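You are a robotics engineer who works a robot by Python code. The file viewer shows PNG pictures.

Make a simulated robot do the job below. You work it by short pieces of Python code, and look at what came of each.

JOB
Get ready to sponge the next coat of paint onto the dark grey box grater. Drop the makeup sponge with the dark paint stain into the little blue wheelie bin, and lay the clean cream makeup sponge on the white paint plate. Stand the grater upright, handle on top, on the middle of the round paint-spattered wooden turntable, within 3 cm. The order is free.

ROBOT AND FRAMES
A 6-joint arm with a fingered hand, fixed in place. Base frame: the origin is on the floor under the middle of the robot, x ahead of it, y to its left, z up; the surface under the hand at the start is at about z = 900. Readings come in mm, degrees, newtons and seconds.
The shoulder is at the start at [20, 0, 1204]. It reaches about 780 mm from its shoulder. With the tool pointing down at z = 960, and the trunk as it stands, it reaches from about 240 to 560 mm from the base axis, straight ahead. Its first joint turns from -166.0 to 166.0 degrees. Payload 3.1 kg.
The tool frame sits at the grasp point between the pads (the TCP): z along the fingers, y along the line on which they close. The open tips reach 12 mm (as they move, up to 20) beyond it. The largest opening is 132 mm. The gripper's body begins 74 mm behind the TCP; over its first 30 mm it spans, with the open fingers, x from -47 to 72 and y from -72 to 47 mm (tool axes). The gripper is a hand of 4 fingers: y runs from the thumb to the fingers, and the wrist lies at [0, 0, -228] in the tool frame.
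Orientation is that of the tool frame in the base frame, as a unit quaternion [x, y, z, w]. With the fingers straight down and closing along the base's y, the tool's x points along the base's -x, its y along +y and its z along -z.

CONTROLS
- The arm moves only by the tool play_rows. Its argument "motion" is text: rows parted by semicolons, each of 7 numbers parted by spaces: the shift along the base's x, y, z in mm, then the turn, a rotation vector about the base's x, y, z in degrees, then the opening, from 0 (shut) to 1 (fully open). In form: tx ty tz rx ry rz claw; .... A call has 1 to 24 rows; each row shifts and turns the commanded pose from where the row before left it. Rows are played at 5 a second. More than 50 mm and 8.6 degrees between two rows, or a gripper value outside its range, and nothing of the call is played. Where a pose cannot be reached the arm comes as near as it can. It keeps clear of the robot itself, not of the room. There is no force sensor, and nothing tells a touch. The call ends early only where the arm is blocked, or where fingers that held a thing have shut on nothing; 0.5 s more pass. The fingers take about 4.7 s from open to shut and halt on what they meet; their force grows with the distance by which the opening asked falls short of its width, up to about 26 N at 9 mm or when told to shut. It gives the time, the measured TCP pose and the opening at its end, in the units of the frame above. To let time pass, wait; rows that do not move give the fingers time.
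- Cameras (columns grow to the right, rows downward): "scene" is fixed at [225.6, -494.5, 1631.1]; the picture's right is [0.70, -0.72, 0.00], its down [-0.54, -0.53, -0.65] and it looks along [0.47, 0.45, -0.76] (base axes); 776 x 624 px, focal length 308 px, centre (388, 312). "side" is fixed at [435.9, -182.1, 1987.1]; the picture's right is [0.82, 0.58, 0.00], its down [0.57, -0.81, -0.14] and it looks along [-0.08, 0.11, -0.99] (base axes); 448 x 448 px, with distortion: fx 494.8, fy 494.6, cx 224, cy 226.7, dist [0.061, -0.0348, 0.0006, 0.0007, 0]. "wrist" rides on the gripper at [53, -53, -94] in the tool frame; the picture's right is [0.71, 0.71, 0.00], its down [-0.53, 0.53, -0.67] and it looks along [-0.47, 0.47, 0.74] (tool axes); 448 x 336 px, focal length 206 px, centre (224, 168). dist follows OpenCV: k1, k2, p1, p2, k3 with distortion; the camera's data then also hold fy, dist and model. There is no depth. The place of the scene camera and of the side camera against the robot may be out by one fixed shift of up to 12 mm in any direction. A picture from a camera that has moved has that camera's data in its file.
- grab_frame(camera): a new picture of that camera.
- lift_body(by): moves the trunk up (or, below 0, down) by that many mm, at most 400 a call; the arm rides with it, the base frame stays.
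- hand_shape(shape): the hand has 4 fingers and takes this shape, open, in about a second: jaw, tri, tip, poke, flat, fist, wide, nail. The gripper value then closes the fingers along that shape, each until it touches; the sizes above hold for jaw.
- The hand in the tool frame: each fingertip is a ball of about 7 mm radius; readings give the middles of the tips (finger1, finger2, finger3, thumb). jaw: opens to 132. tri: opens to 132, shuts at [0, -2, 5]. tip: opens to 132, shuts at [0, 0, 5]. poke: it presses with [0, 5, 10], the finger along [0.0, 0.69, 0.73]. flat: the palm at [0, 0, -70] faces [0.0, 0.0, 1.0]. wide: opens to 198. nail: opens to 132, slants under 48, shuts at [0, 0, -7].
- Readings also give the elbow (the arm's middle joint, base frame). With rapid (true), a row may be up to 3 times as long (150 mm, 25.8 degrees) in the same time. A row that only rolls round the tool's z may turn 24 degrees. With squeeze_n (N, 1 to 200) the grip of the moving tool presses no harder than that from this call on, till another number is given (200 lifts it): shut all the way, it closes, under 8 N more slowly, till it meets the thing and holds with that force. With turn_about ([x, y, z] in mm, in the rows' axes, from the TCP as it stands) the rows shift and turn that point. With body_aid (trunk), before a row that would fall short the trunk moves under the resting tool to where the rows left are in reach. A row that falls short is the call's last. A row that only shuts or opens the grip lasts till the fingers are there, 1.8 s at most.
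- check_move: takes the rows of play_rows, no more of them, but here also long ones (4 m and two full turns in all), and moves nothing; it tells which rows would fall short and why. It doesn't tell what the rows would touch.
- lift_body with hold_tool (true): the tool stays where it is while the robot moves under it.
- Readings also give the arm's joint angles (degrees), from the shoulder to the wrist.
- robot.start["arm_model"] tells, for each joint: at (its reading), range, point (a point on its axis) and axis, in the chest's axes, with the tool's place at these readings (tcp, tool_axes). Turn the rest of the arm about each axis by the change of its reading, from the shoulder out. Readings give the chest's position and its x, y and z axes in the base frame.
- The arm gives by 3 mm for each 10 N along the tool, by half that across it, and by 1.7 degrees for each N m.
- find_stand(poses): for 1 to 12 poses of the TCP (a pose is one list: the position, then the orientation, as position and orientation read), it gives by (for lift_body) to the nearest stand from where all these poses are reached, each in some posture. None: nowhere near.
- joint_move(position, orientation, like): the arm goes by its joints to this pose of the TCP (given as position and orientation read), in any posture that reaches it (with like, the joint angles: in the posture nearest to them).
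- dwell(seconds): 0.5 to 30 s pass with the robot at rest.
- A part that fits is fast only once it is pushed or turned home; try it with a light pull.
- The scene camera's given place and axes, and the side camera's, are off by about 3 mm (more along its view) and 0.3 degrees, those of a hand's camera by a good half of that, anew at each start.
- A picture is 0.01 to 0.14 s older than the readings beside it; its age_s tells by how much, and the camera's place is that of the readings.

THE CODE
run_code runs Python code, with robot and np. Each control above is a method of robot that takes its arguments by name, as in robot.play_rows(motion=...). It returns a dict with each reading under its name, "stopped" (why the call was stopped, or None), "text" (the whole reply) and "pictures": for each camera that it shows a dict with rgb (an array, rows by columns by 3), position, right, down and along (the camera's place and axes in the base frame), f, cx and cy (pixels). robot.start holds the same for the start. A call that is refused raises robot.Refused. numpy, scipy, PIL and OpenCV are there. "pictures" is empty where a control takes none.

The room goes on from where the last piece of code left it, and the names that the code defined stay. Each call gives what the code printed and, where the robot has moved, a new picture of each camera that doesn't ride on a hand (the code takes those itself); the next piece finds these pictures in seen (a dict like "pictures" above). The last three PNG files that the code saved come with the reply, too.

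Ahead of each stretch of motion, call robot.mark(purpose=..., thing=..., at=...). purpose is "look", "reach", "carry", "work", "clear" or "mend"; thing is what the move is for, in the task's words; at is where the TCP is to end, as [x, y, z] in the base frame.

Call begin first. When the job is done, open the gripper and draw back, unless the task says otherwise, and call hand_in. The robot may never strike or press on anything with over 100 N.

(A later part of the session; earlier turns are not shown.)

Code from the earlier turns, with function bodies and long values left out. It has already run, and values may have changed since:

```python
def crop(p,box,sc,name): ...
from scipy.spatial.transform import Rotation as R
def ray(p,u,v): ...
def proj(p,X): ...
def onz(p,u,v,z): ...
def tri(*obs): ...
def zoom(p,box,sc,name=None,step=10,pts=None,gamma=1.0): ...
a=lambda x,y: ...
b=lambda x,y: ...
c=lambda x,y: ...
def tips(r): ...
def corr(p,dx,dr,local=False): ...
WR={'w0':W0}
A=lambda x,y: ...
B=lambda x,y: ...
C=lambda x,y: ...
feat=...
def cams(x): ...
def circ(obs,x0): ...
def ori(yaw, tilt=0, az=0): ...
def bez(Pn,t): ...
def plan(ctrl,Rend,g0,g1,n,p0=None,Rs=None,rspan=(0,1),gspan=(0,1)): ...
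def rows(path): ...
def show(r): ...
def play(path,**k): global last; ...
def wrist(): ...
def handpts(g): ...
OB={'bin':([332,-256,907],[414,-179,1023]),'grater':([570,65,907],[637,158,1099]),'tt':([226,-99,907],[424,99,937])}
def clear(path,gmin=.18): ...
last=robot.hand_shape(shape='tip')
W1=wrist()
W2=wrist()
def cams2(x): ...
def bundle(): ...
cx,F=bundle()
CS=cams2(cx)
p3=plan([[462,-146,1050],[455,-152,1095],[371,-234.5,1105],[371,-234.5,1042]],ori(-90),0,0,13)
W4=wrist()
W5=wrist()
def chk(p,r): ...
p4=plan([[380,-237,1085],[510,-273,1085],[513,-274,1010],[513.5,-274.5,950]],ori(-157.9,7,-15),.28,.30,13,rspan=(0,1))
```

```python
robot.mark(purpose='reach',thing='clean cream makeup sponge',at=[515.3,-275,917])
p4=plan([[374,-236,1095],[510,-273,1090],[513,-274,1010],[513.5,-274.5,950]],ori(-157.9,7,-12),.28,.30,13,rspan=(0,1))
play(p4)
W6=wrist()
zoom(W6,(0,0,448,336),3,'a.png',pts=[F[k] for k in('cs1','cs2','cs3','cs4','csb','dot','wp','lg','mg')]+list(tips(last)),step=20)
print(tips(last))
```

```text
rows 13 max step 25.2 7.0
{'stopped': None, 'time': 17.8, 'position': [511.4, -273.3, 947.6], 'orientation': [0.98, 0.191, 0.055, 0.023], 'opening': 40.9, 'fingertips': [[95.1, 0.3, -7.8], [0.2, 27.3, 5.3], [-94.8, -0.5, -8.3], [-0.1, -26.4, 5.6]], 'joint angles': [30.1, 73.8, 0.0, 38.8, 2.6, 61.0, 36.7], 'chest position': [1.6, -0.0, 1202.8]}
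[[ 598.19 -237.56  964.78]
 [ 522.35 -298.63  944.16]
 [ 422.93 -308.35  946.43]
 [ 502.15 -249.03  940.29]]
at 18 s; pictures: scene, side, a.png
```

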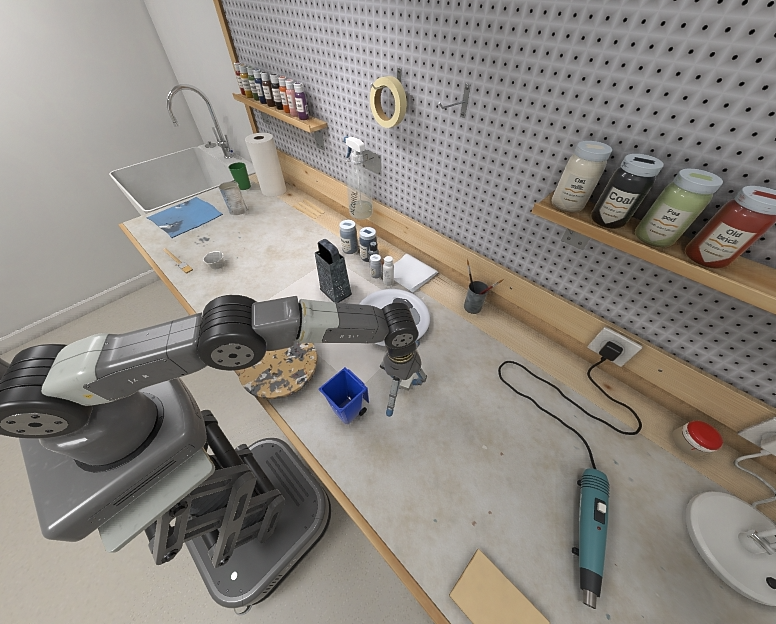

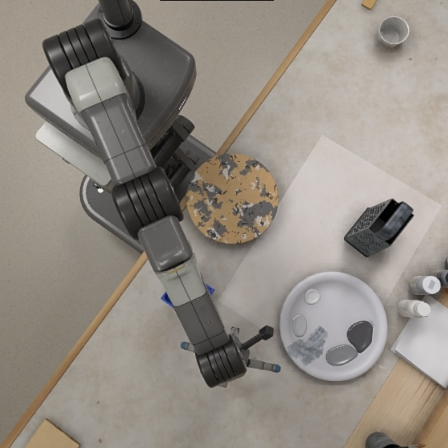

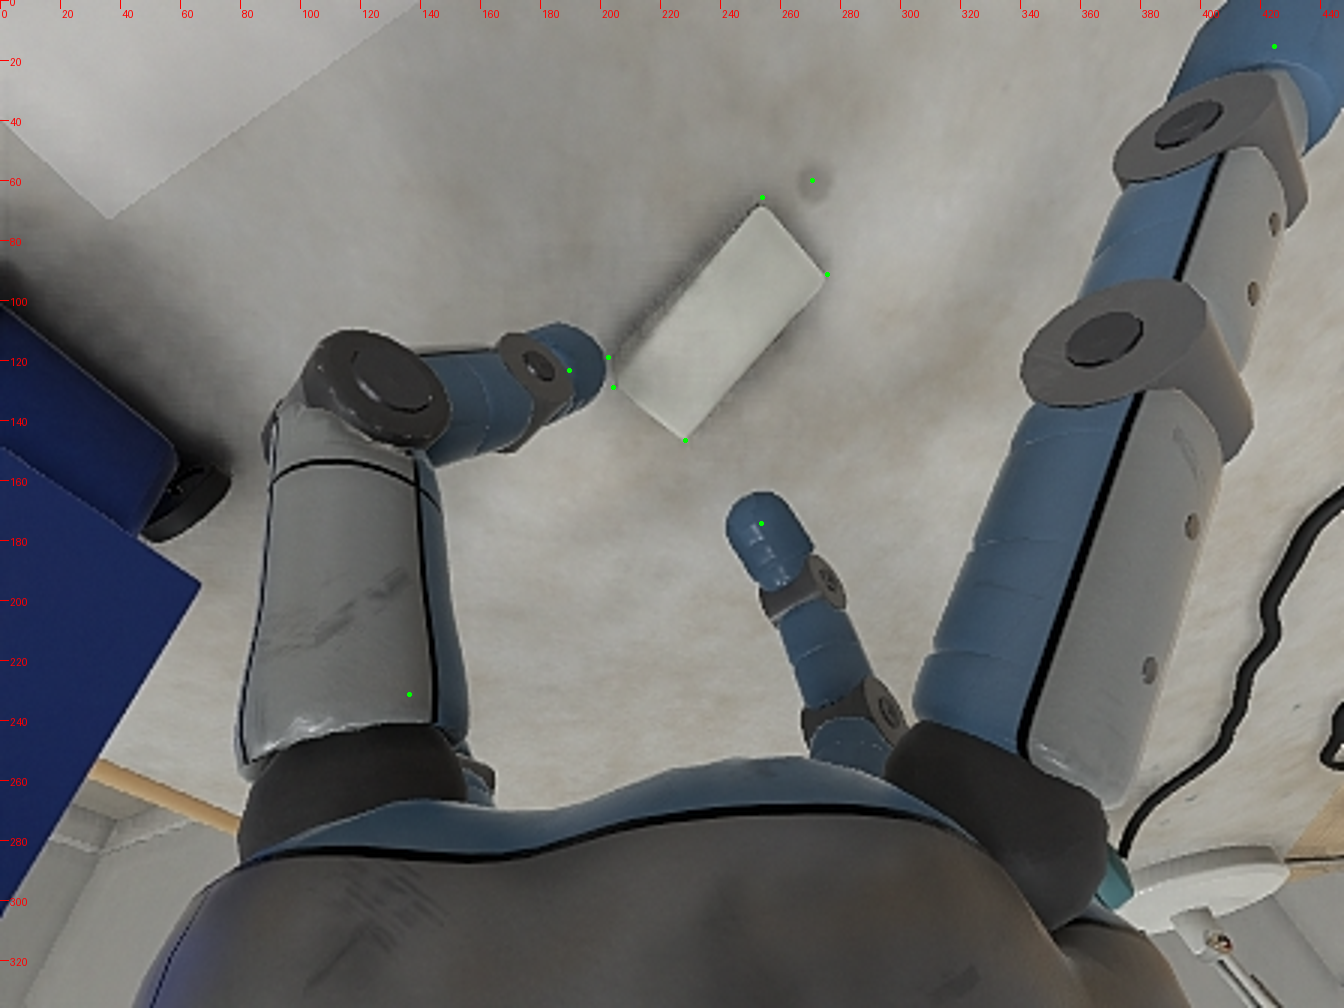

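```python
print(tri((W6,815/3,184/3),(W2,654/3,743/3)),tri((W6,815/3,184/3),(W1,222.4,198.5)))
robot.mark(purpose='reach',thing='clean cream makeup sponge',at=[515.3,-275,917])
play('1.2 -0.4 -7 0 0 0 0.30; 1.5 -0.6 -12 0 0 0 0.30; 0.8 -0.3 -8 0 0 0 0.30; 0 0 -4 0 0 0 0.30; 0 0 0 0 0 0 0.075')
W7=wrist()
zoom(W7,(100,50,350,270),5,'a.png',pts=list(tips(last)),step=20)
print(tips(last))
```

```text
(array([ 560.5, -252.2,  899.1]), [0.2, 0.2]) (array([ 560.5, -250.5,  901.9]), [1.1, 1.1])
{'stopped': None, 'time': 20.0, 'position': [514.6, -276.6, 918.1], 'orientation': [0.98, 0.192, 0.056, 0.024], 'opening': 13.9, 'fingertips': [[89.3, -0.3, -3.5], [0.1, 10.0, 2.7], [-89.0, -0.7, -3.5], [-1.1, -9.8, 3.6]], 'joint angles': [30.1, 80.6, 0.0, 31.1, 2.6, 61.7, 36.7], 'chest position': [1.6, -0.0, 1202.8]}
[[ 596.23 -242.42  930.52]
 [ 518.75 -285.88  916.11]
 [ 432.04 -309.56  912.59]
 [ 510.36 -268.04  913.75]]
at 20 s; pictures: scene, side, a.png
```

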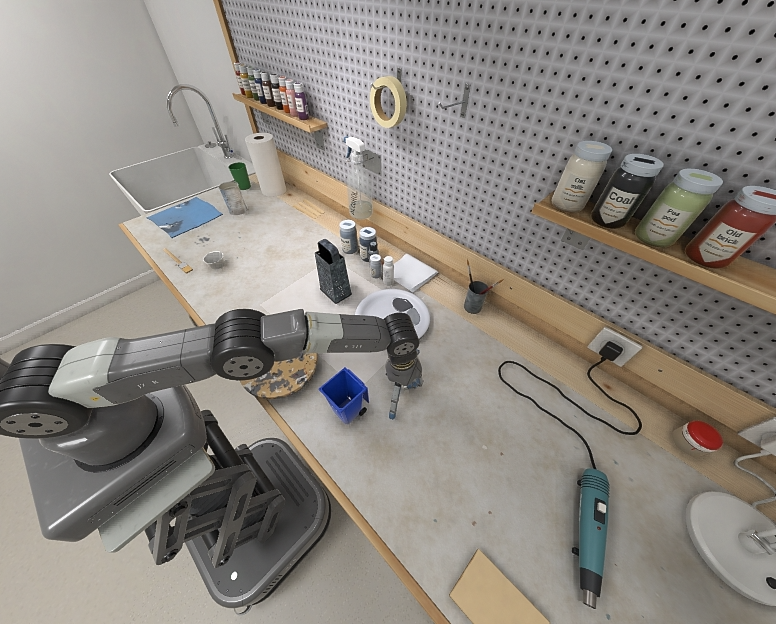

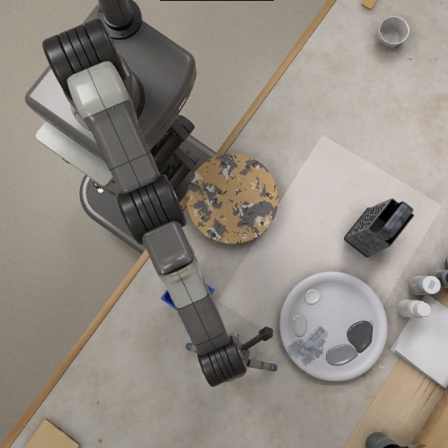

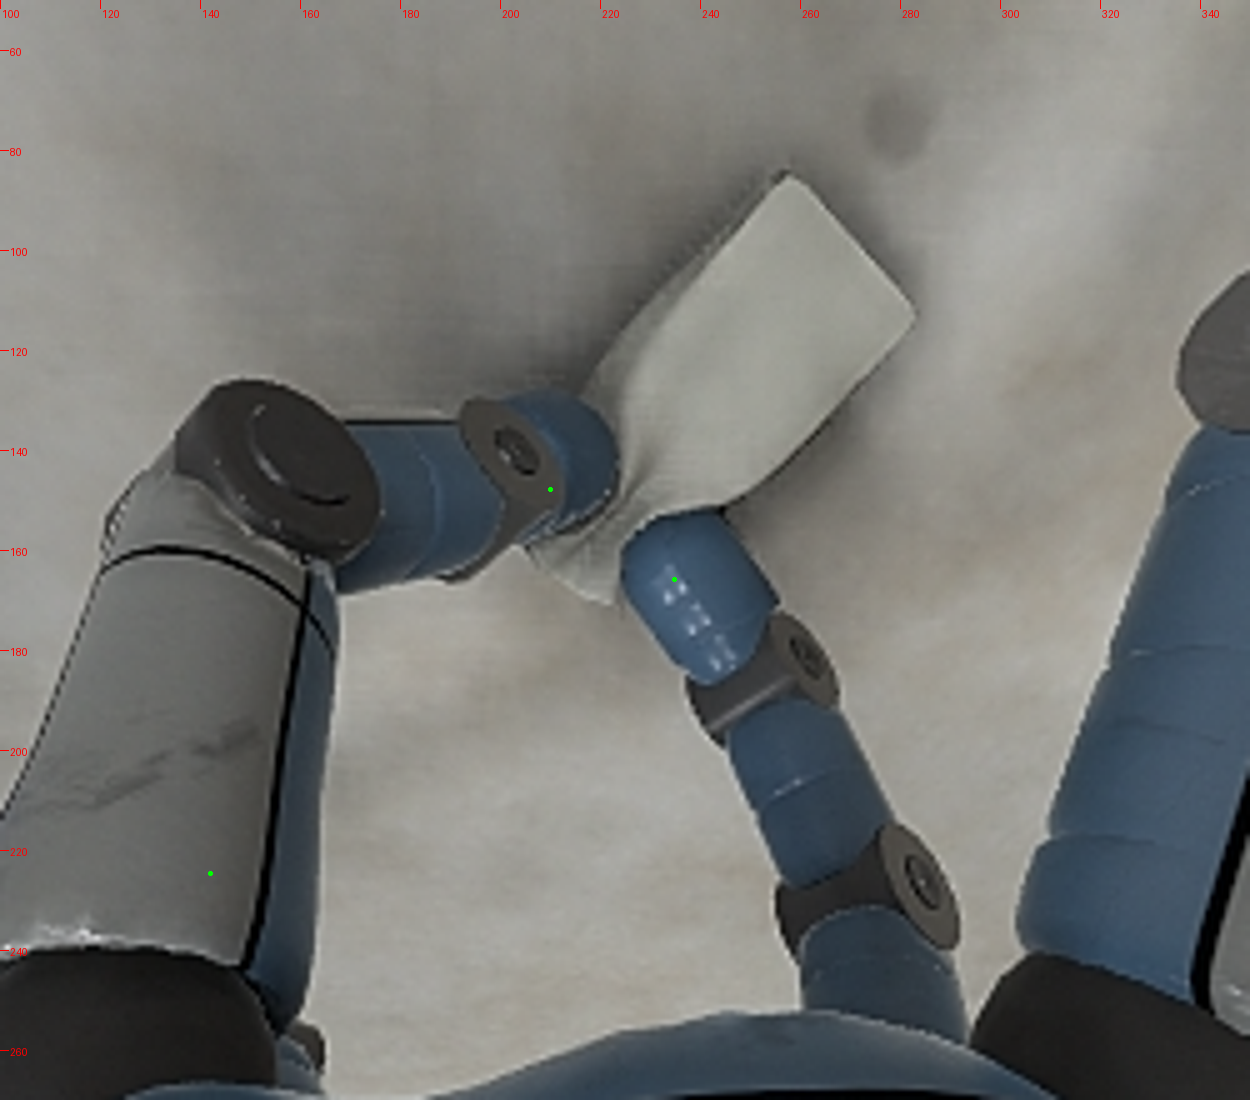

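```python
Rg=R.from_quat(last['orientation']);pg=np.array(last['position'])
SPG=Rg.inv().apply(np.array([[502.7,-267.9,901],[512,-289.3,901],[548.4,-249,901],[557.4,-271.3,901]])-pg)
print('plate',circ([B(519,745),B(950,745),B(735,526),B(740,965),A(624,490),A(1001,490),A(810,345),A(815,636)],[660,-100,930,115]))
Rp=ori(-100,20,-3);pp=np.array([628,-84,927.])
cor=pp+Rp.apply(SPG);ft=pp+Rp.apply([[92,0,-5],[0,23,5],[-92,0,-5],[0,-23,5]])
print(cor,ft)
zoom(CS['sd'],(270,260,400,390),8,'b.png',pts=list(cor)+list(ft))
chk(list(pp),Rp)
robot.mark(purpose='carry',thing='clean cream makeup sponge',at=[628,-84,927])
play('0 0 5 0 0 0 0.075; 0 1 10 0 0 0 0.075; 1 2 12 0 0 0 0.075; 1 3 10 0 0 0 0.075')
W8=wrist()
zoom(W8,(100,50,350,270),5,'a.png',step=20)
```

```text
plate (array([653.6, -98.2, 917.2, 112.6]), array([-0. , -0.2,  0.3, -0.2, -0.4,  0.1,  0.2,  0.2]))
[[619.04 -91.18 907.56]
 [641.21 -94.73 913.93]
 [628.52 -42.72 904.81]
 [651.24 -47.   911.41]] [[ 641.59    6.73  935.53]
 [ 650.98  -88.01  930.11]
 [ 610.99 -174.55  927.86]
 [ 608.43  -80.17  914.49]]
rows 1 max step 223.7 59.0
[np.float64(628.0), np.float64(-84.0), np.float64(927.0)] wrist dist 539.4 every row is in reach
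fingertips at the last pose, as now bent (base frame): [[643.0, 5.0, 935.0], [640.0, -84.0, 927.0], [613.0, -170.0, 927.0], [621.0, -81.0, 920.0]]
{'stopped': None, 'time': 21.3, 'position': [518.8, -268.5, 954.4], 'orientation': [0.98, 0.191, 0.056, 0.024], 'opening': 9.8, 'fingertips': [[83.3, 0.0, 1.1], [-0.3, 7.5, 4.1], [-82.1, -0.9, 0.9], [0.9, -8.8, 3.4]], 'joint angles': [29.2, 74.4, 0.0, 35.8, 2.4, 63.2, 37.6], 'chest position': [1.6, 0.1, 1202.8]}
at 21 s; pictures: scene, side, b.png, a.png
```

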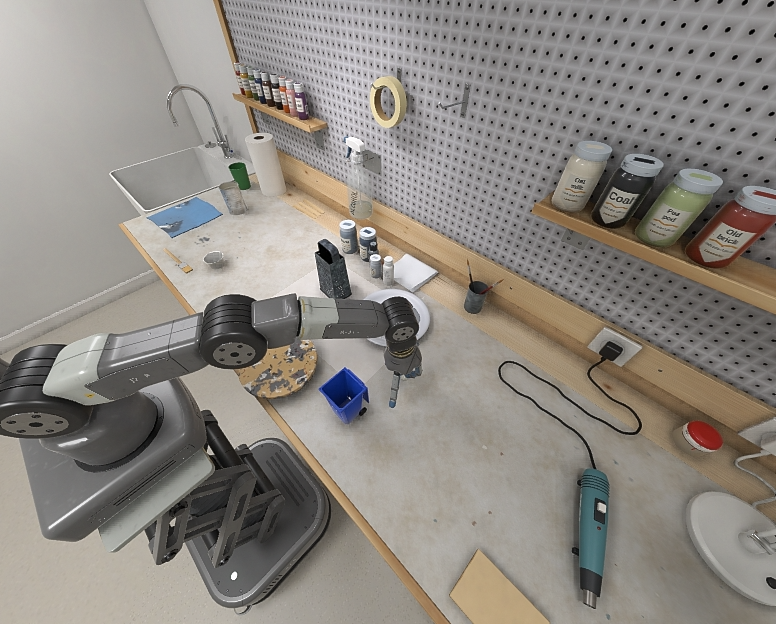

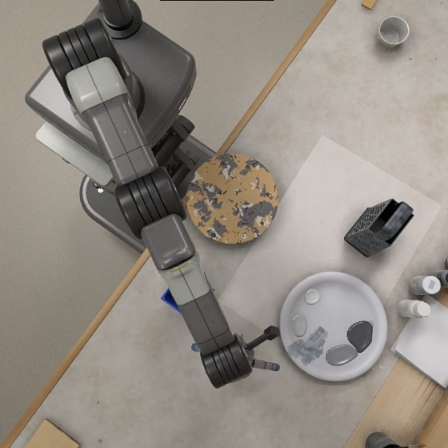

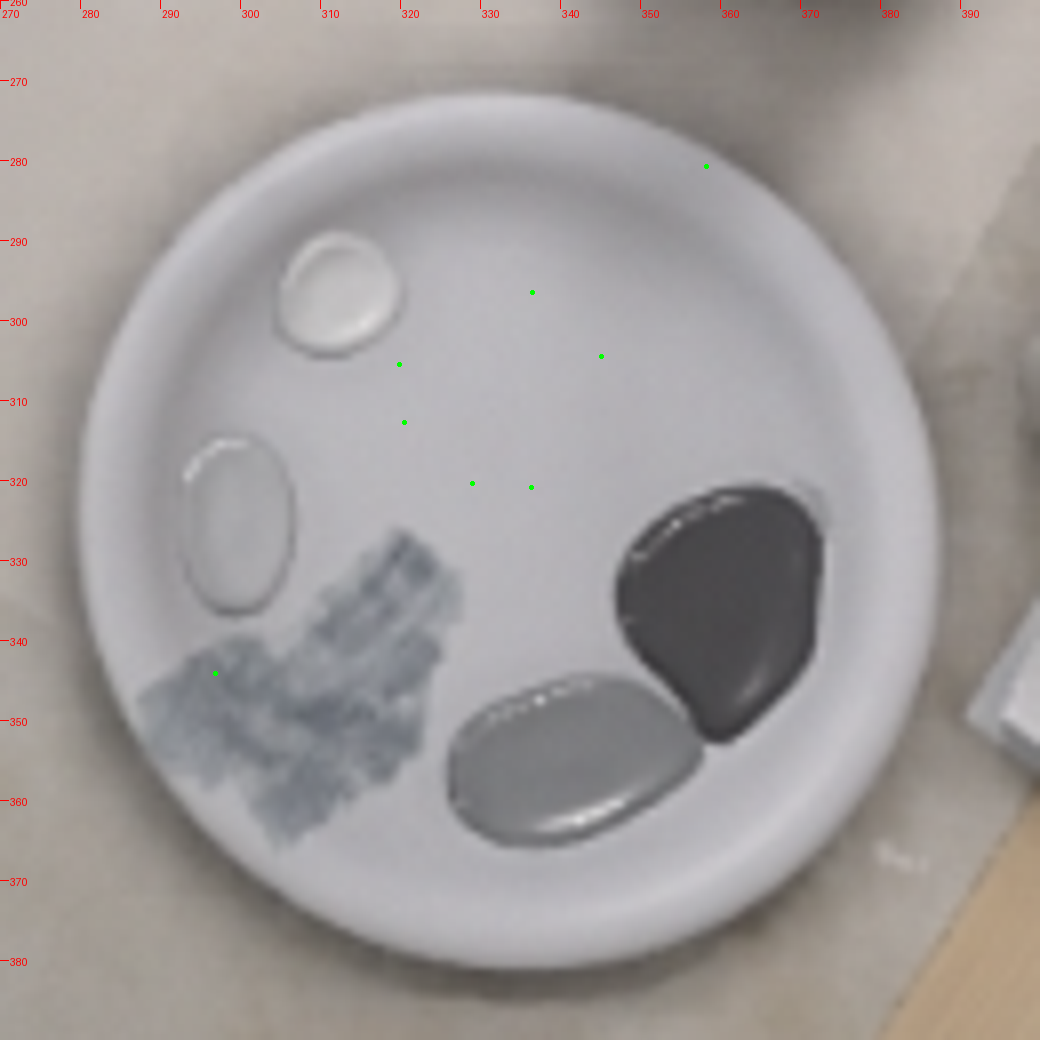

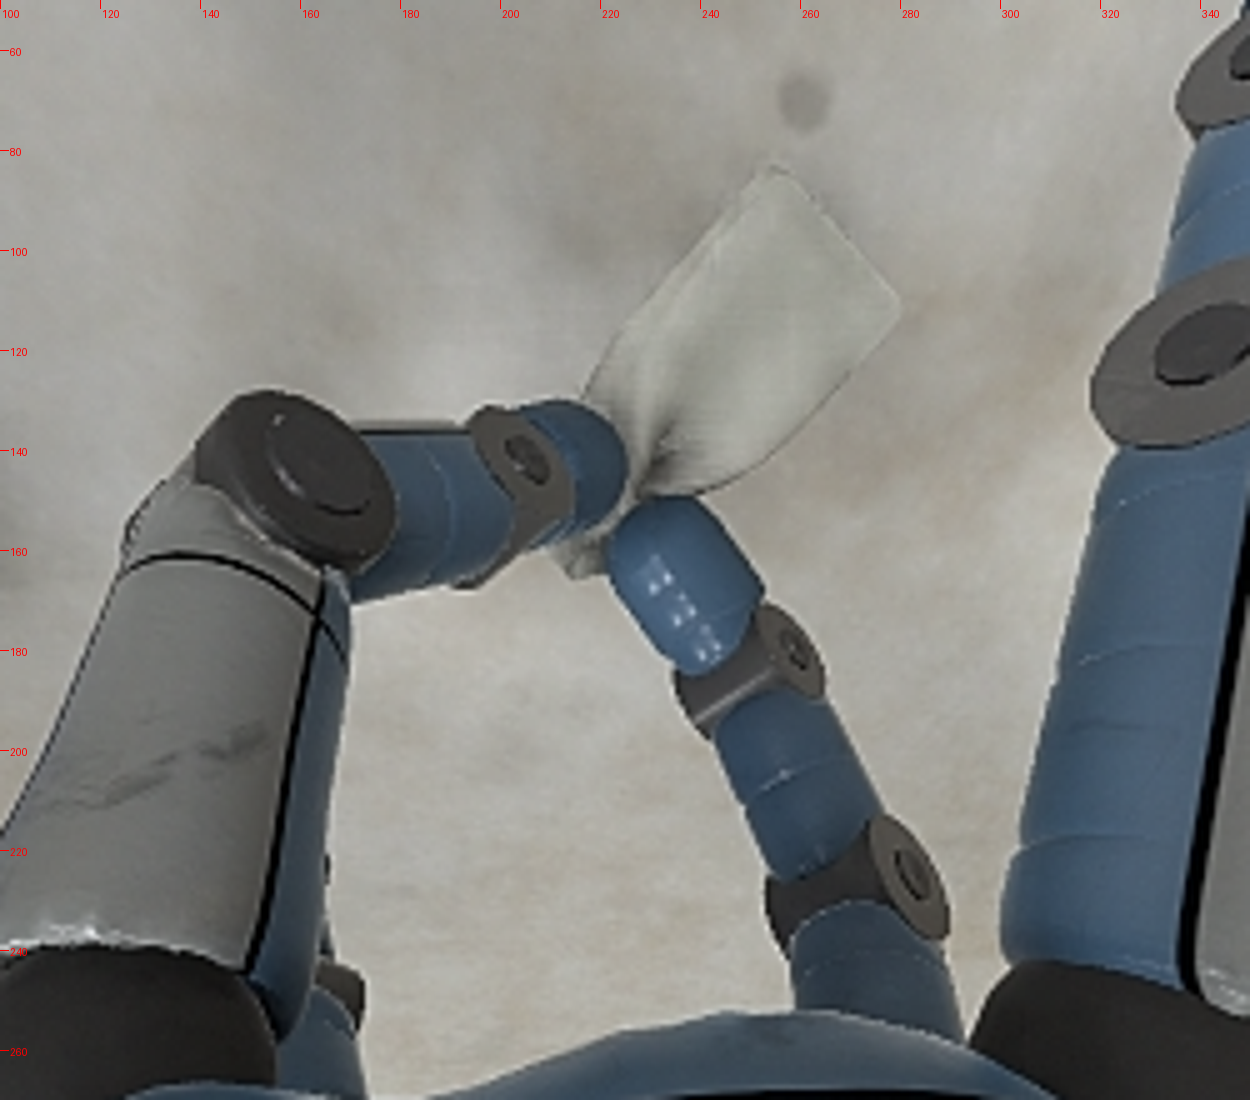

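```python
robot.mark(purpose='carry',thing='clean cream makeup sponge',at=[628,-85,927])
p5=plan([[530,-245,995],[622,-90,1005],[626,-85,975],[628,-85,927]],Rp,.075,.075,13,rspan=(0,.85))
print(clear(p5),[p[0].round() for p in p5],[np.linalg.norm(p+r.apply([0,0,-228])-[20.2,-.8,1203.5]).round() for p,r,g in p5])
t=robot.check_move(motion=rows(p5))['text'];print(t)
assert t.startswith('every')
play(p5)
W9=wrist()
zoom(W9,(0,0,448,336),3,'a.png',pts=[F[k] for k in('wp','lg','mg','dg')]+list(tips(last)),step=20)
print(tips(last))
```

```text
{'bin': 41.5, 'grater': 48.3, 'tt': 120.7} [array([ 519., -268.,  954.]), array([ 520., -266.,  958.]), array([ 524., -258.,  965.]), array([ 533., -242.,  974.]), array([ 546., -220.,  981.]), array([ 559., -198.,  986.]), array([ 572., -175.,  988.]), array([ 586., -152.,  988.]), array([ 599., -130.,  986.]), array([ 612., -108.,  978.]), array([623., -91., 962.]), array([627., -86., 943.]), array([628., -85., 931.]), array([628., -85., 927.])] [np.float64(540.0), np.float64(539.0), np.float64(535.0), np.float64(531.0), np.float64(527.0), np.float64(524.0), np.float64(523.0), np.float64(524.0), np.float64(526.0), np.float64(529.0), np.float64(533.0), np.float64(537.0), np.float64(539.0), np.float64(540.0)]
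rows 13 max step 26.3 7.1
every row is in reach
fingertips at the last pose, as now bent (base frame): [[641.0, -4.0, 930.0], [635.0, -87.0, 927.0], [614.0, -167.0, 923.0], [621.0, -84.0, 921.0]]
rows 13 max step 26.3 7.1
{'stopped': None, 'time': 24.4, 'position': [627.0, -85.1, 926.9], 'orientation': [0.755, 0.632, 0.129, 0.119], 'opening': 8.4, 'fingertips': [[94.7, -0.3, -7.9], [0.1, 11.8, 5.8], [-91.1, -0.7, -5.2], [-0.2, -11.4, 4.8]], 'joint angles': [8.8, 77.5, 0.0, 38.4, 2.9, 44.1, -0.4], 'chest position': [1.8, 0.6, 1202.8]}
[[ 639.91    8.34  938.41]
 [ 639.91  -87.14  925.51]
 [ 609.25 -174.61  927.5 ]
 [ 618.1   -83.4   918.48]]
at 24 s; pictures: scene, side, a.png
```

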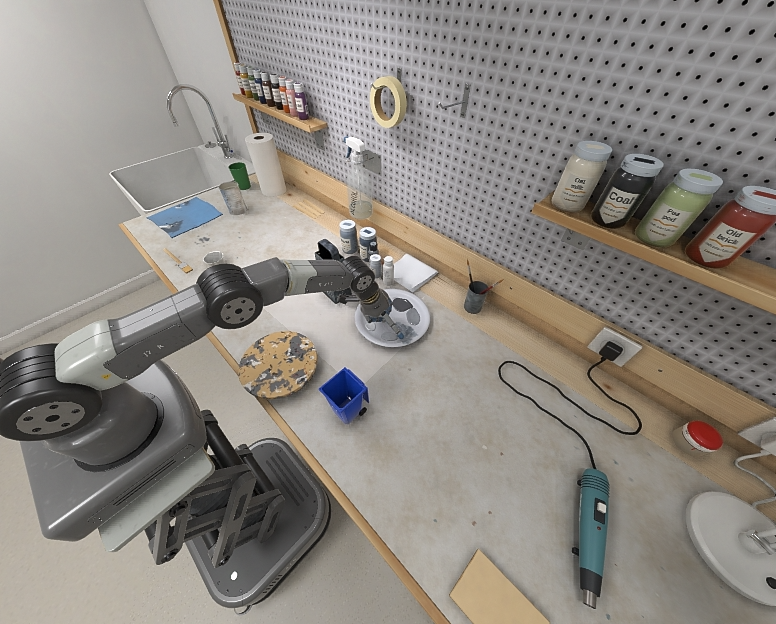

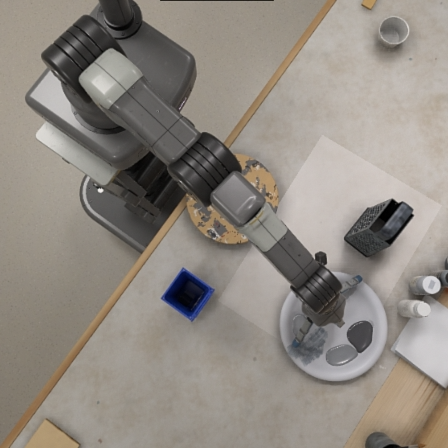

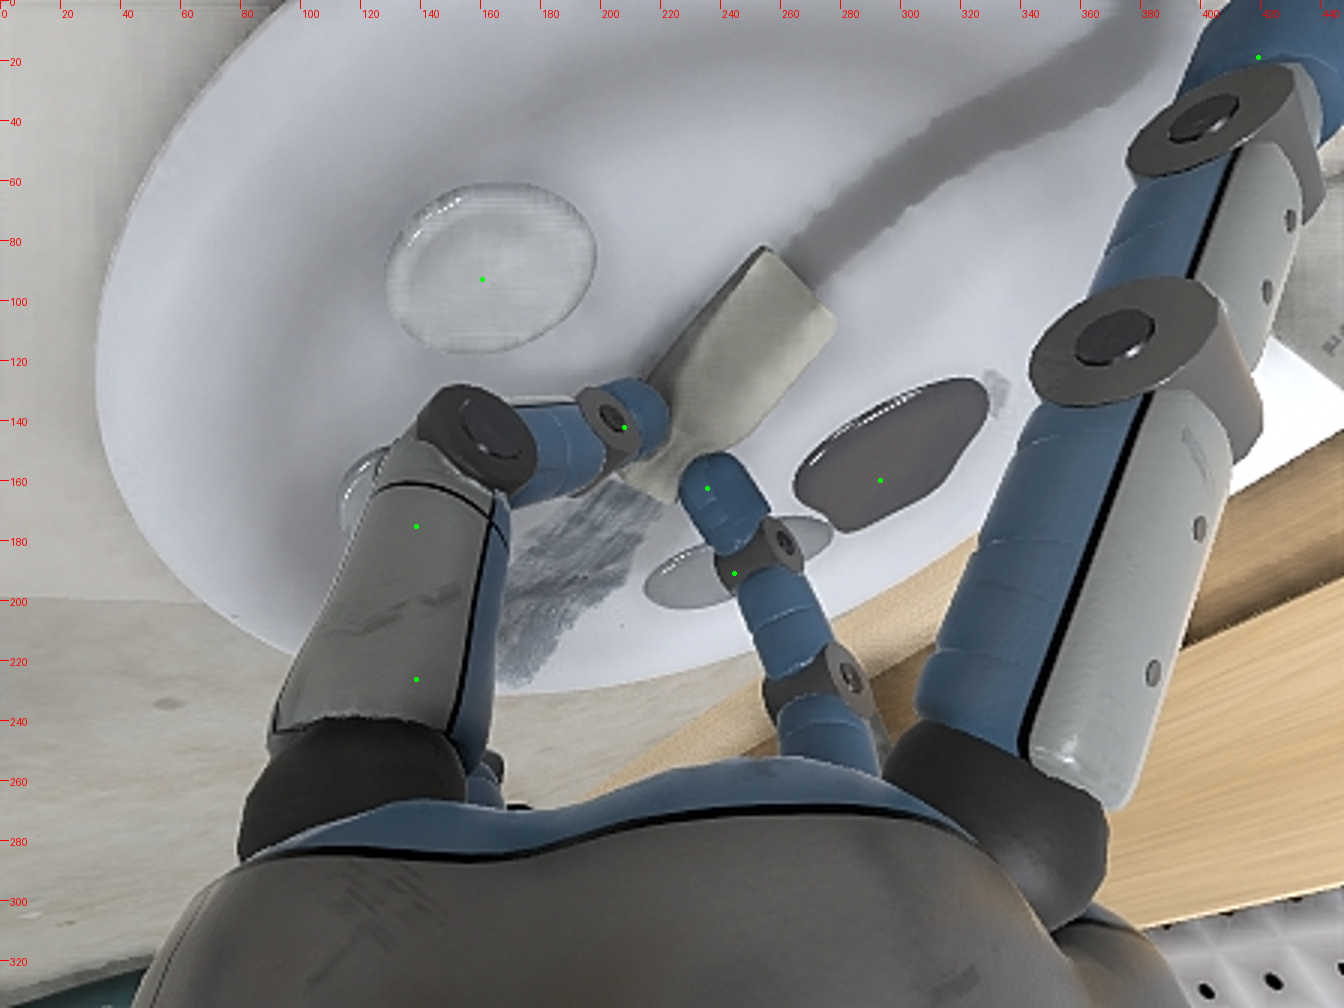

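```python
robot.mark(purpose='clear',thing='clean cream makeup sponge',at=[627,-85,925])
play('0 0 -2 0 0 0 0.075; 0 0 0 0 0 0 0.25')
W10=wrist()
zoom(W10,(0,0,448,336),3,'a.png',pts=list(tips(last)),step=20)
Rgr=ori(-3.3,16,-3.3)
p6=plan([[618,-84,1010],[585,-80,1130],[570,-20,1190],[575,108,1175],[591,113.5,1122]],Rgr,.25,.80,18,rspan=(.1,.92),gspan=(.15,.92))
print(clear(p6),[p[0].round() for p in p6],[float(np.linalg.norm(p+r.apply([0,0,-228])-[20.2,-.8,1203.5]).round()) for p,r,g in p6])
print(robot.check_move(motion=rows(p6))['text'])
chk([605.6,113,1075],Rgr)
```

```text
{'stopped': None, 'time': 25.4, 'position': [627.2, -84.4, 925.6], 'orientation': [0.755, 0.632, 0.128, 0.119], 'opening': 32.0, 'fingertips': [[94.7, -0.3, -7.9], [0.4, 23.0, 6.6], [-92.8, 0.3, -6.5], [0.2, -23.6, 4.7]], 'joint angles': [8.7, 77.6, 0.0, 38.4, 2.9, 43.9, -0.3], 'chest position': [1.8, 0.6, 1202.8]}
{'bin': 145.6, 'grater': 12.2, 'tt': 119.2} [array([627., -84., 926.]), array([627., -84., 929.]), array([626., -84., 938.]), array([623., -84., 954.]), array([620., -83., 976.]), array([ 614.,  -81., 1004.]), array([ 608.,  -76., 1032.]), array([ 602.,  -69., 1059.]), array([ 596.,  -59., 1085.]), array([ 590.,  -45., 1109.]), array([ 585.,  -26., 1130.]), array([ 581.,   -3., 1147.]), array([ 579.,   23., 1157.]), array([ 579.,   52., 1160.]), array([ 581.,   80., 1155.]), array([ 584.,   99., 1145.]), array([ 587.,  110., 1134.]), array([ 590.,  113., 1125.]), array([ 591.,  114., 1122.])] [538.0, 538.0, 535.0, 532.0, 528.0, 523.0, 520.0, 518.0, 516.0, 516.0, 517.0, 519.0, 522.0, 527.0, 532.0, 536.0, 538.0, 539.0, 539.0]
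rows 18 max step 28.7 8.7
every row is in reach
fingertips at the last pose, as now bent (base frame): [[497.0, 117.0, 1104.0], [594.0, 135.0, 1116.0], [678.0, 107.0, 1154.0], [591.0, 89.0, 1117.0]]
rows 1 max step 248.5 96.9
[605.6, 113, 1075] wrist dist 543.3 every row is in reach
fingertips at the last pose, as now bent (base frame): [[512.0, 117.0, 1057.0], [608.0, 134.0, 1069.0], [693.0, 107.0, 1107.0], [606.0, 89.0, 1070.0]]
at 25 s; pictures: scene, side, a.png
```

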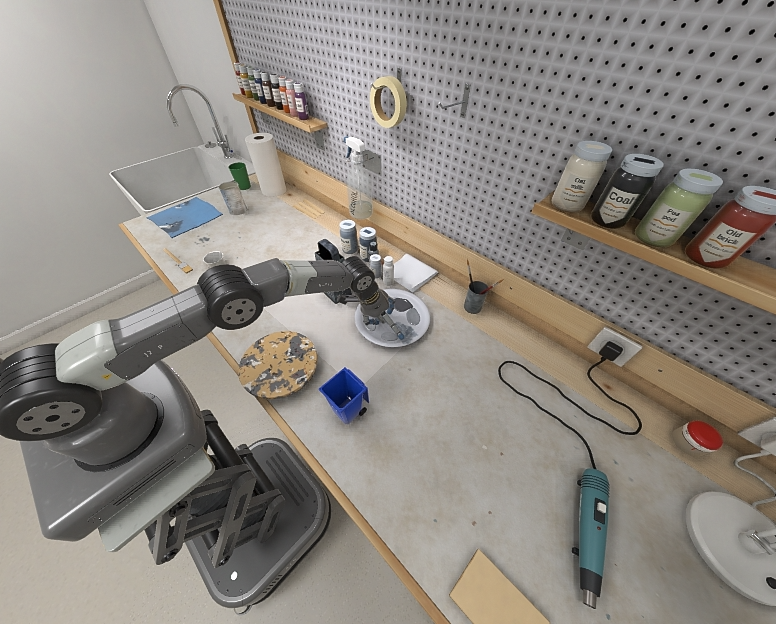

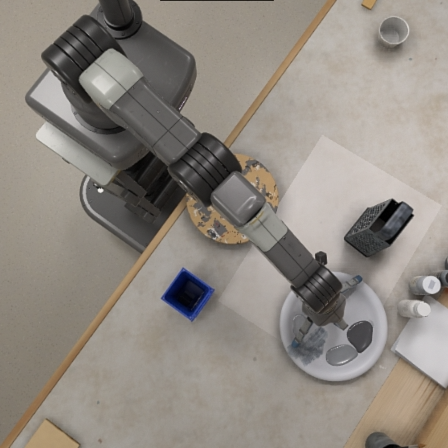

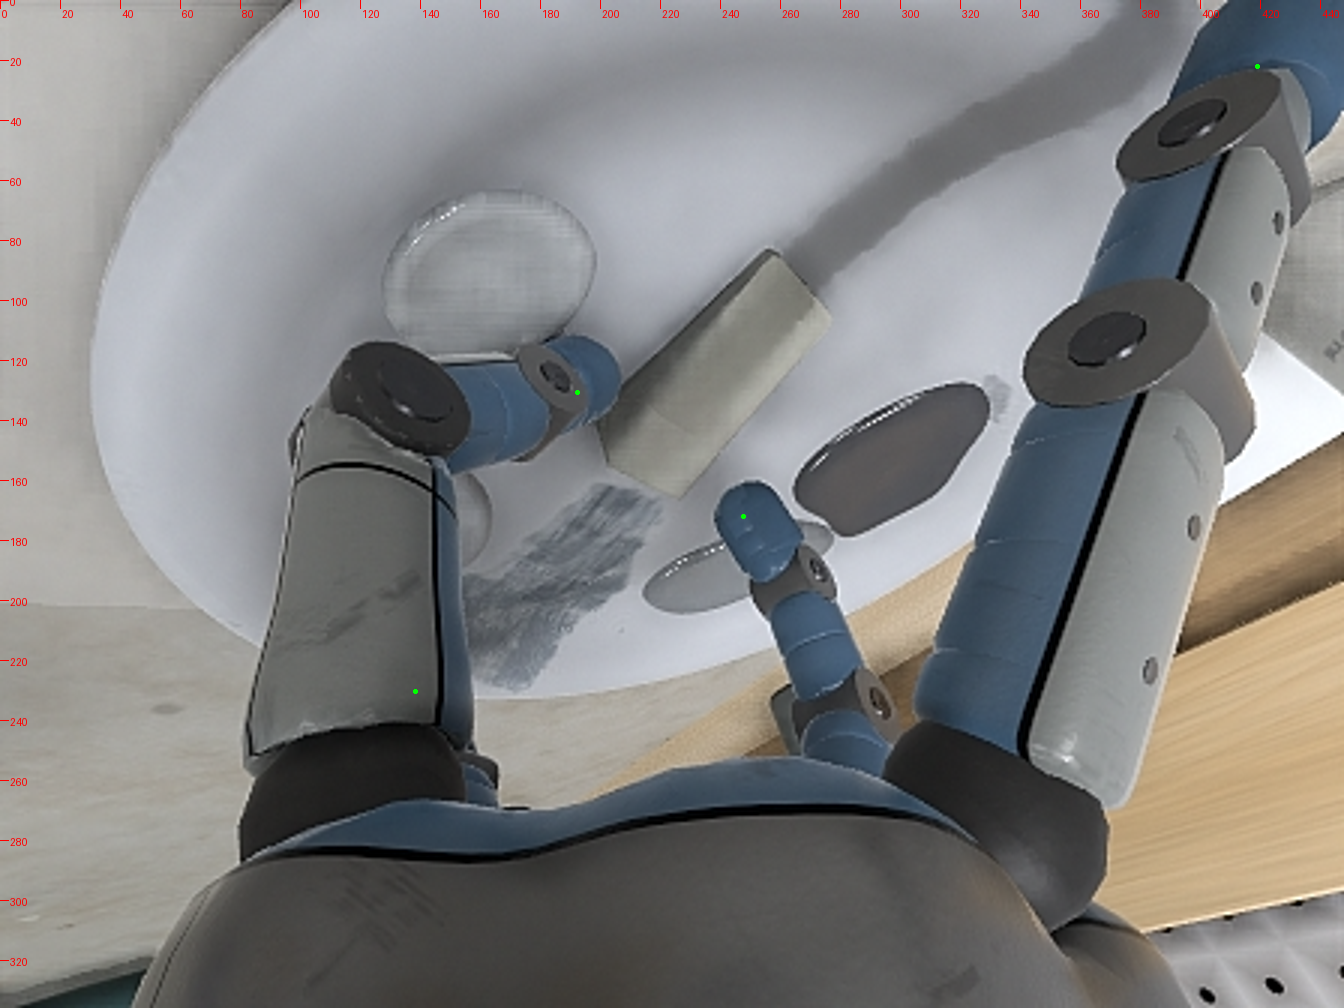

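```python
robot.mark(purpose='reach',thing='dark grey box grater',at=[605.6,113,1075])
p6=plan([[620,-84,1010],[585,-80,1130],[570,-20,1190],[575,108,1175],[591,113.5,1122]],Rgr,.25,.80,19,rspan=(.08,.93),gspan=(.15,.92))
print([clear([q])['grater'] for q in p6])
play(p6)
W11=wrist()
zoom(W11,(0,0,448,336),3,'a.png',pts=[F[k] for k in('gb1','gb2','gb3','gt1','gt2','gt3')]+list(tips(last)),step=20,gamma=.7)
print(tips(last))
```

```text
[47.7, 47.7, 47.6, 47.4, 45.6, 43.3, 41.2, 38.8, 38.1, 42.3, 50.7, 56.1, 48.6, 50.7, 49.5, 41.5, 29.7, 20.0, 14.5, 12.2]
rows 19 max step 27.3 8.0
{'stopped': None, 'time': 30.4, 'position': [590.3, 112.2, 1121.8], 'orientation': [0.027, 0.99, -0.006, 0.137], 'opening': 106.5, 'fingertips': [[95.6, 0.4, -8.9], [-0.6, 58.5, 5.7], [-93.9, -0.5, -6.3], [1.2, -59.9, 6.0]], 'joint angles': [-12.7, 56.6, 0.0, 37.2, -4.6, 71.1, -73.2], 'chest position': [2.5, 2.3, 1202.8]}
[[ 496.04  117.73 1104.39]
 [ 595.65  170.47 1116.22]
 [ 678.8   106.95 1153.38]
 [ 587.47   52.34 1115.97]]
at 30 s; pictures: scene, side, a.png
```

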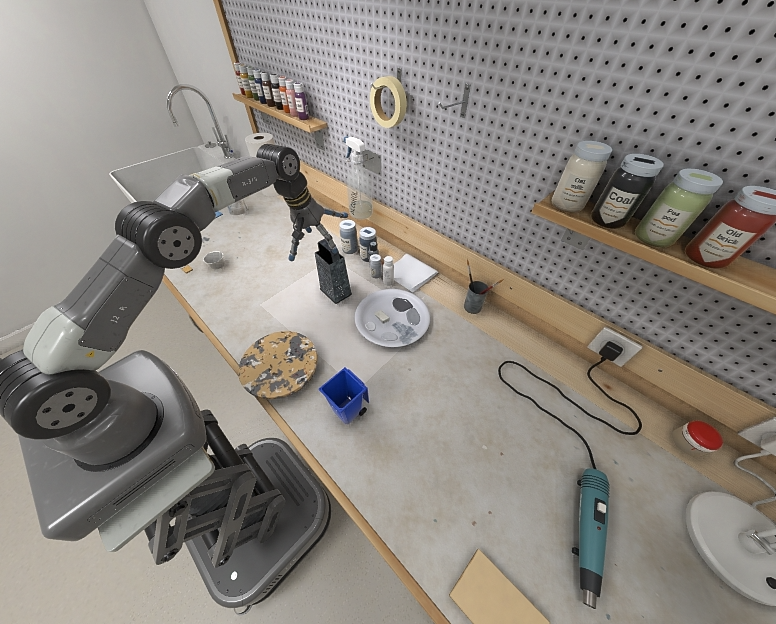

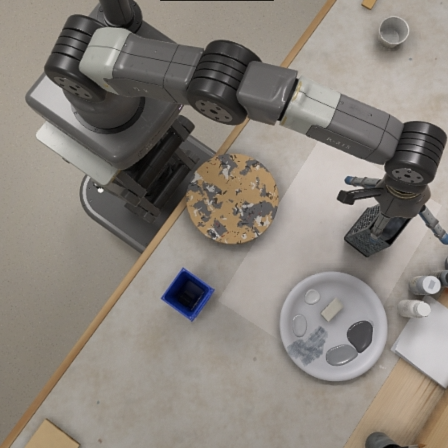

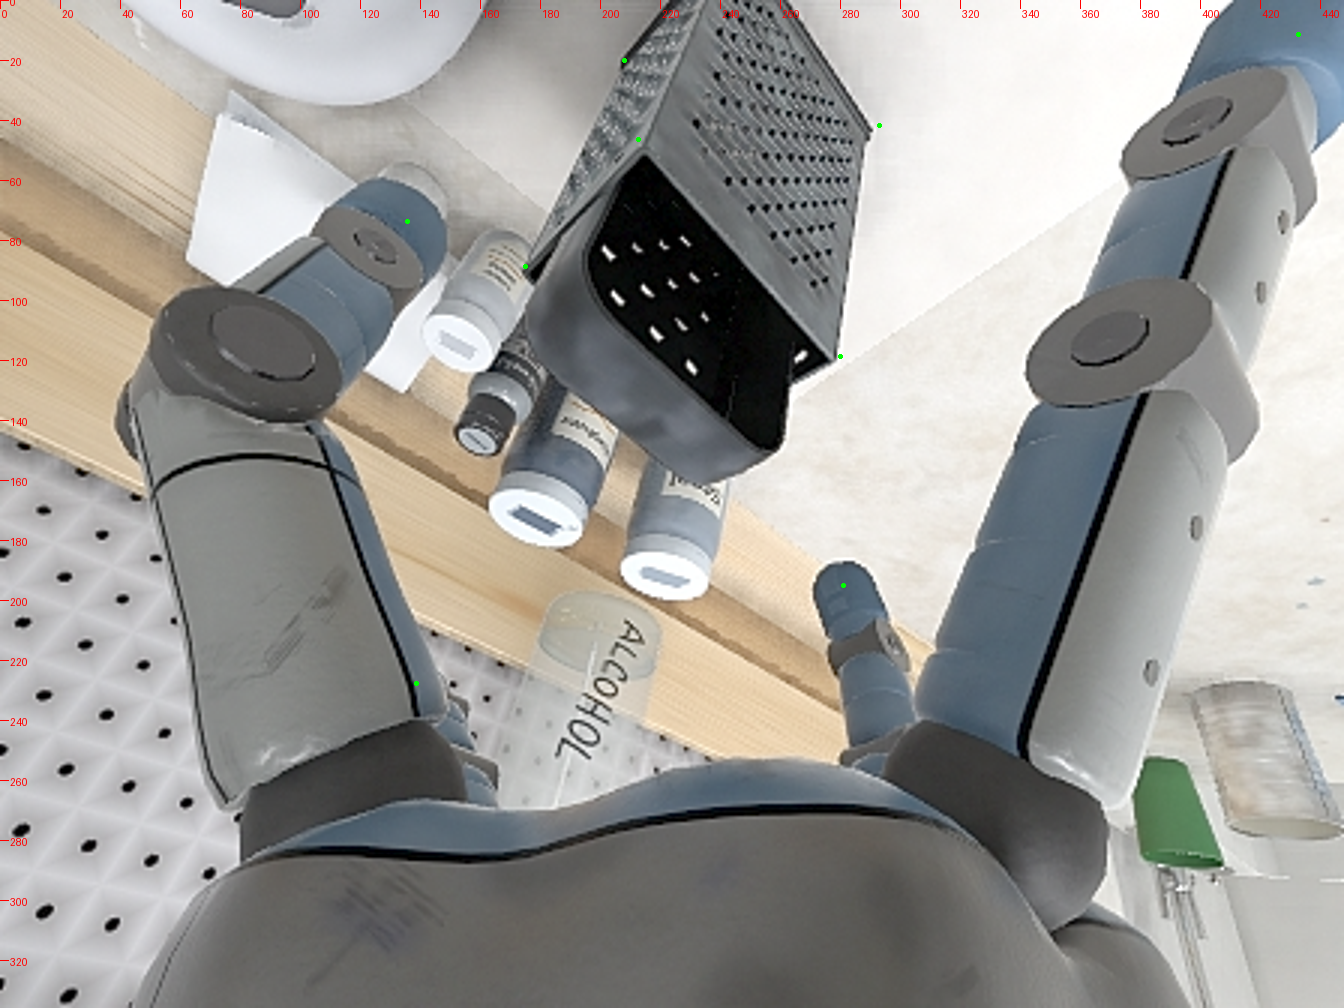

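```python
WR['w11']=W11;WR['w6']=W6
for n,u,v in[('gt1',643,150),('gt2',837,361),('gt3',523,272),('gb2',873,130),('gb3',621,64)]:
    feat[n][0].append(('w11',u/3,v/3))
for n,u,v in[('dot',815,184),('cs3',762,203),('cs4',828,276),('cs2',685,440),('cs1',616,388)]:
    feat[n][0].append(('w6',u/3,v/3))
cx,F=bundle();CS=cams2(cx)
for n in('gb1','gb2','gb3','gt1','gt2','gt3','tt'):print(n,F[n])
gc=(F['gt2']+F['gt3'])/2;print(gc,(F['gb2']+F['gb3'])/2)
e=F['gt2']-F['gt1'];yaw=np.degrees(np.arctan2(-e[0],e[1]));print(yaw)
Rz=R.from_euler('z',yaw,degrees=True)
H=[gc+Rz.apply([sx*12,sy*y,z]) for sx in(-1,1) for sy in(-1,1) for y,z in[(37,0),(36.5,10),(36,20),(33,30),(22,37)]]
zoom(CS['w11'],(160,30,300,180),7,'a.png',pts=H,gamma=.55)
zoom(CS['sc'],(305,232,360,310),12,'b.png',pts=H,gamma=.6)
print('turntable',circ([B(145,235),B(516,235),B(335,53),B(335,417),B(200,365),B(462,365),A(43,780),A(270,555),A(140,600),C(630,191),C(500,141),C(770,115)],[330,10,940,95]))
zoom(seen['scene'],(230,320,330,410),10,'c.png')
```

```text
cam [ -5.88  -4.34  -5.56  -0.07  -1.22  -0.56  -0.21   0.07   0.03  -0.52
   0.65  -0.01   0.13  -0.17   0.06   0.02  -0.34  -0.57  -0.03   0.
   0.09 900.64   0.18   0.22  -0.     0.03  -0.04  -0.    -1.65   0.09
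  -0.08   0.01   0.04  -0.05   0.59  -0.27   0.    -0.01  -0.02   0.01
  -0.35  -0.1   -0.11   0.01   0.04   0.01   0.1    0.07   0.19  -0.
  -0.     0.01] table 900.6 rms 0.47 max 2.4
gb1 [574.09  71.43 900.74]
gb2 [579.22 160.6  900.76]
gb3 [637.56  66.23 900.9 ]
gt1 [ 581.14   77.69 1056.53]
gt2 [ 585.77  152.51 1054.97]
gt3 [ 630.53   73.88 1055.73]
tt [327.51  18.5  932.33]
[ 608.15  113.19 1055.35] [608.39 113.42 900.83]
-3.54410288409235
turntable (array([326.4,  -0.2, 929.5, 100.5]), array([ 0.1, -0.4,  0.6, -1. , -0.1, -0.4,  0. , -0.6, -0.7, -0.9,  2.8,
        0.6]))
at 30 s; pictures: a.png, b.png, c.png
```

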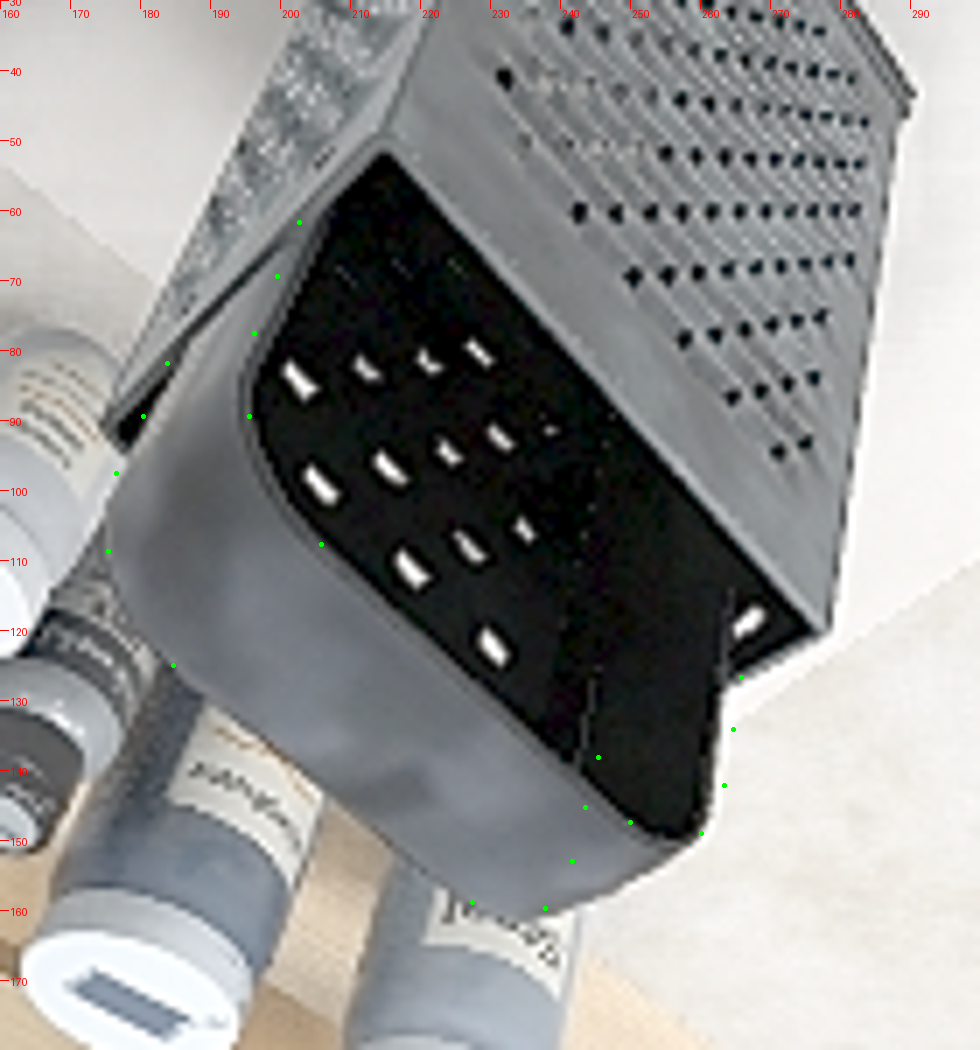

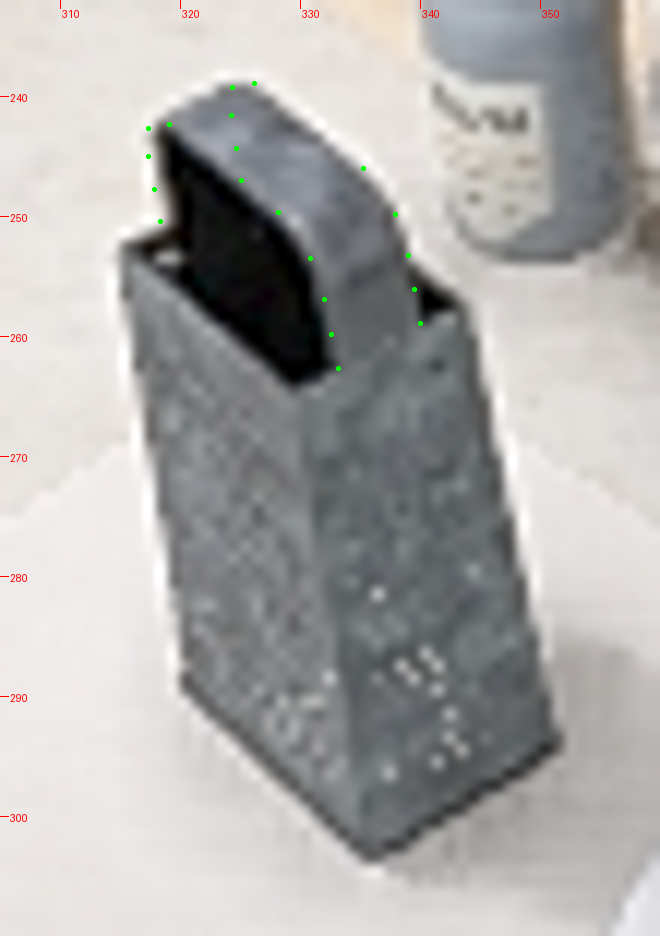

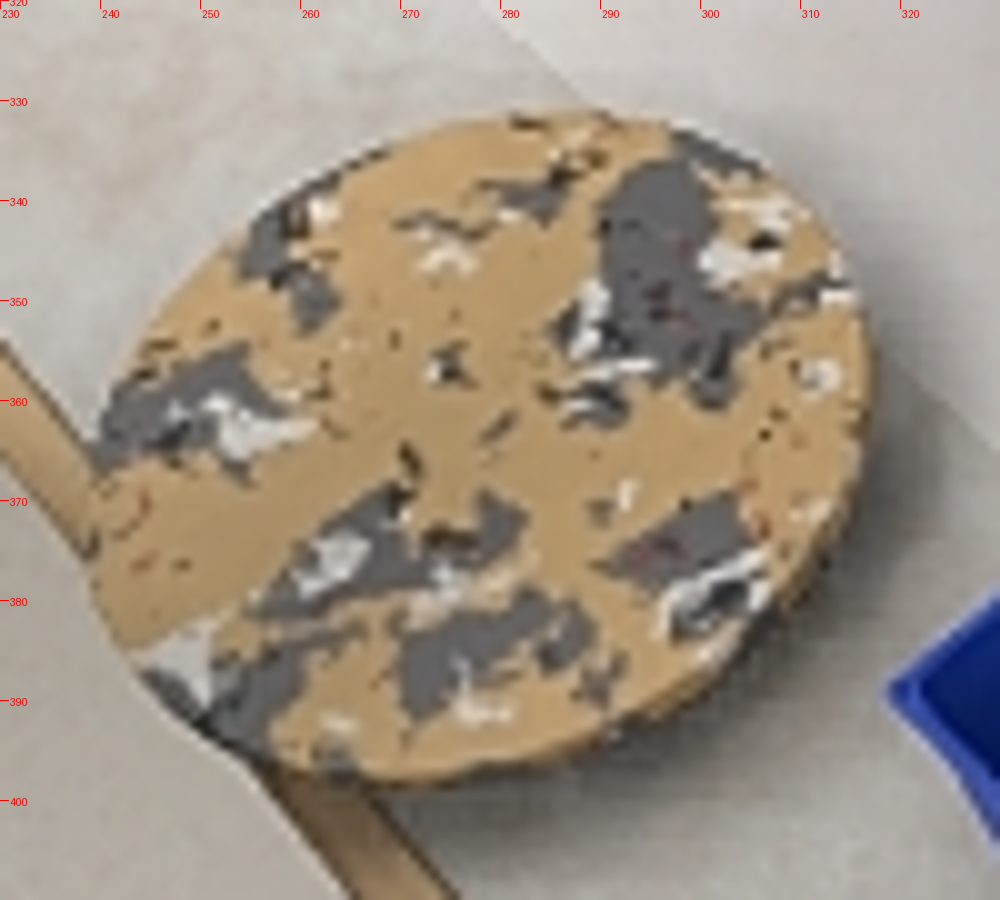

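```python
robot.mark(purpose='reach',thing='dark grey box grater',at=[606.7,113,1071.5])
Rgr=ori(-3.5,16.3,-3.5)
p7=plan([[606.5,113,1071.5]],Rgr,.80,.72,5)
t=robot.check_move(motion=rows(p7))['text'];print(t);assert t.startswith('every')
play(rows(p7)+'; 0 0 0 0 0 0 0.44; 0 0 0 0 0 0 0.44',squeeze_n=18)
W12=wrist()
zoom(W12,(0,0,448,336),3,'a.png',pts=[F[k] for k in('gb1','gb2','gb3','gt1','gt2','gt3')]+list(tips(last)),step=20,gamma=.7)
print(tips(last))
```

```text
rows 5 max step 13.9 0.2
every row is in reach
fingertips at the last pose, as now bent (base frame): [[514.0, 119.0, 1054.0], [613.0, 172.0, 1066.0], [695.0, 107.0, 1105.0], [605.0, 53.0, 1066.0]]
rows 5 max step 13.9 0.2
{'stopped': None, 'time': 33.2, 'position': [606.9, 112.1, 1073.3], 'orientation': [0.031, 0.989, -0.003, 0.143], 'opening': 67.4, 'fingertips': [[86.0, 0.1, -1.2], [-0.7, 40.5, 5.3], [-86.6, -0.1, -1.9], [-0.5, -40.2, 4.7]], 'joint angles': [-12.5, 63.2, 0.0, 35.0, -4.9, 65.9, -72.5], 'chest position': [2.8, 2.4, 1202.8]}
[[ 524.25  117.42 1050.1 ]
 [ 611.59  152.4  1068.53]
 [ 689.25  106.79 1099.64]
 [ 606.21   71.88 1068.82]]
at 33 s; pictures: scene, side, a.png
```

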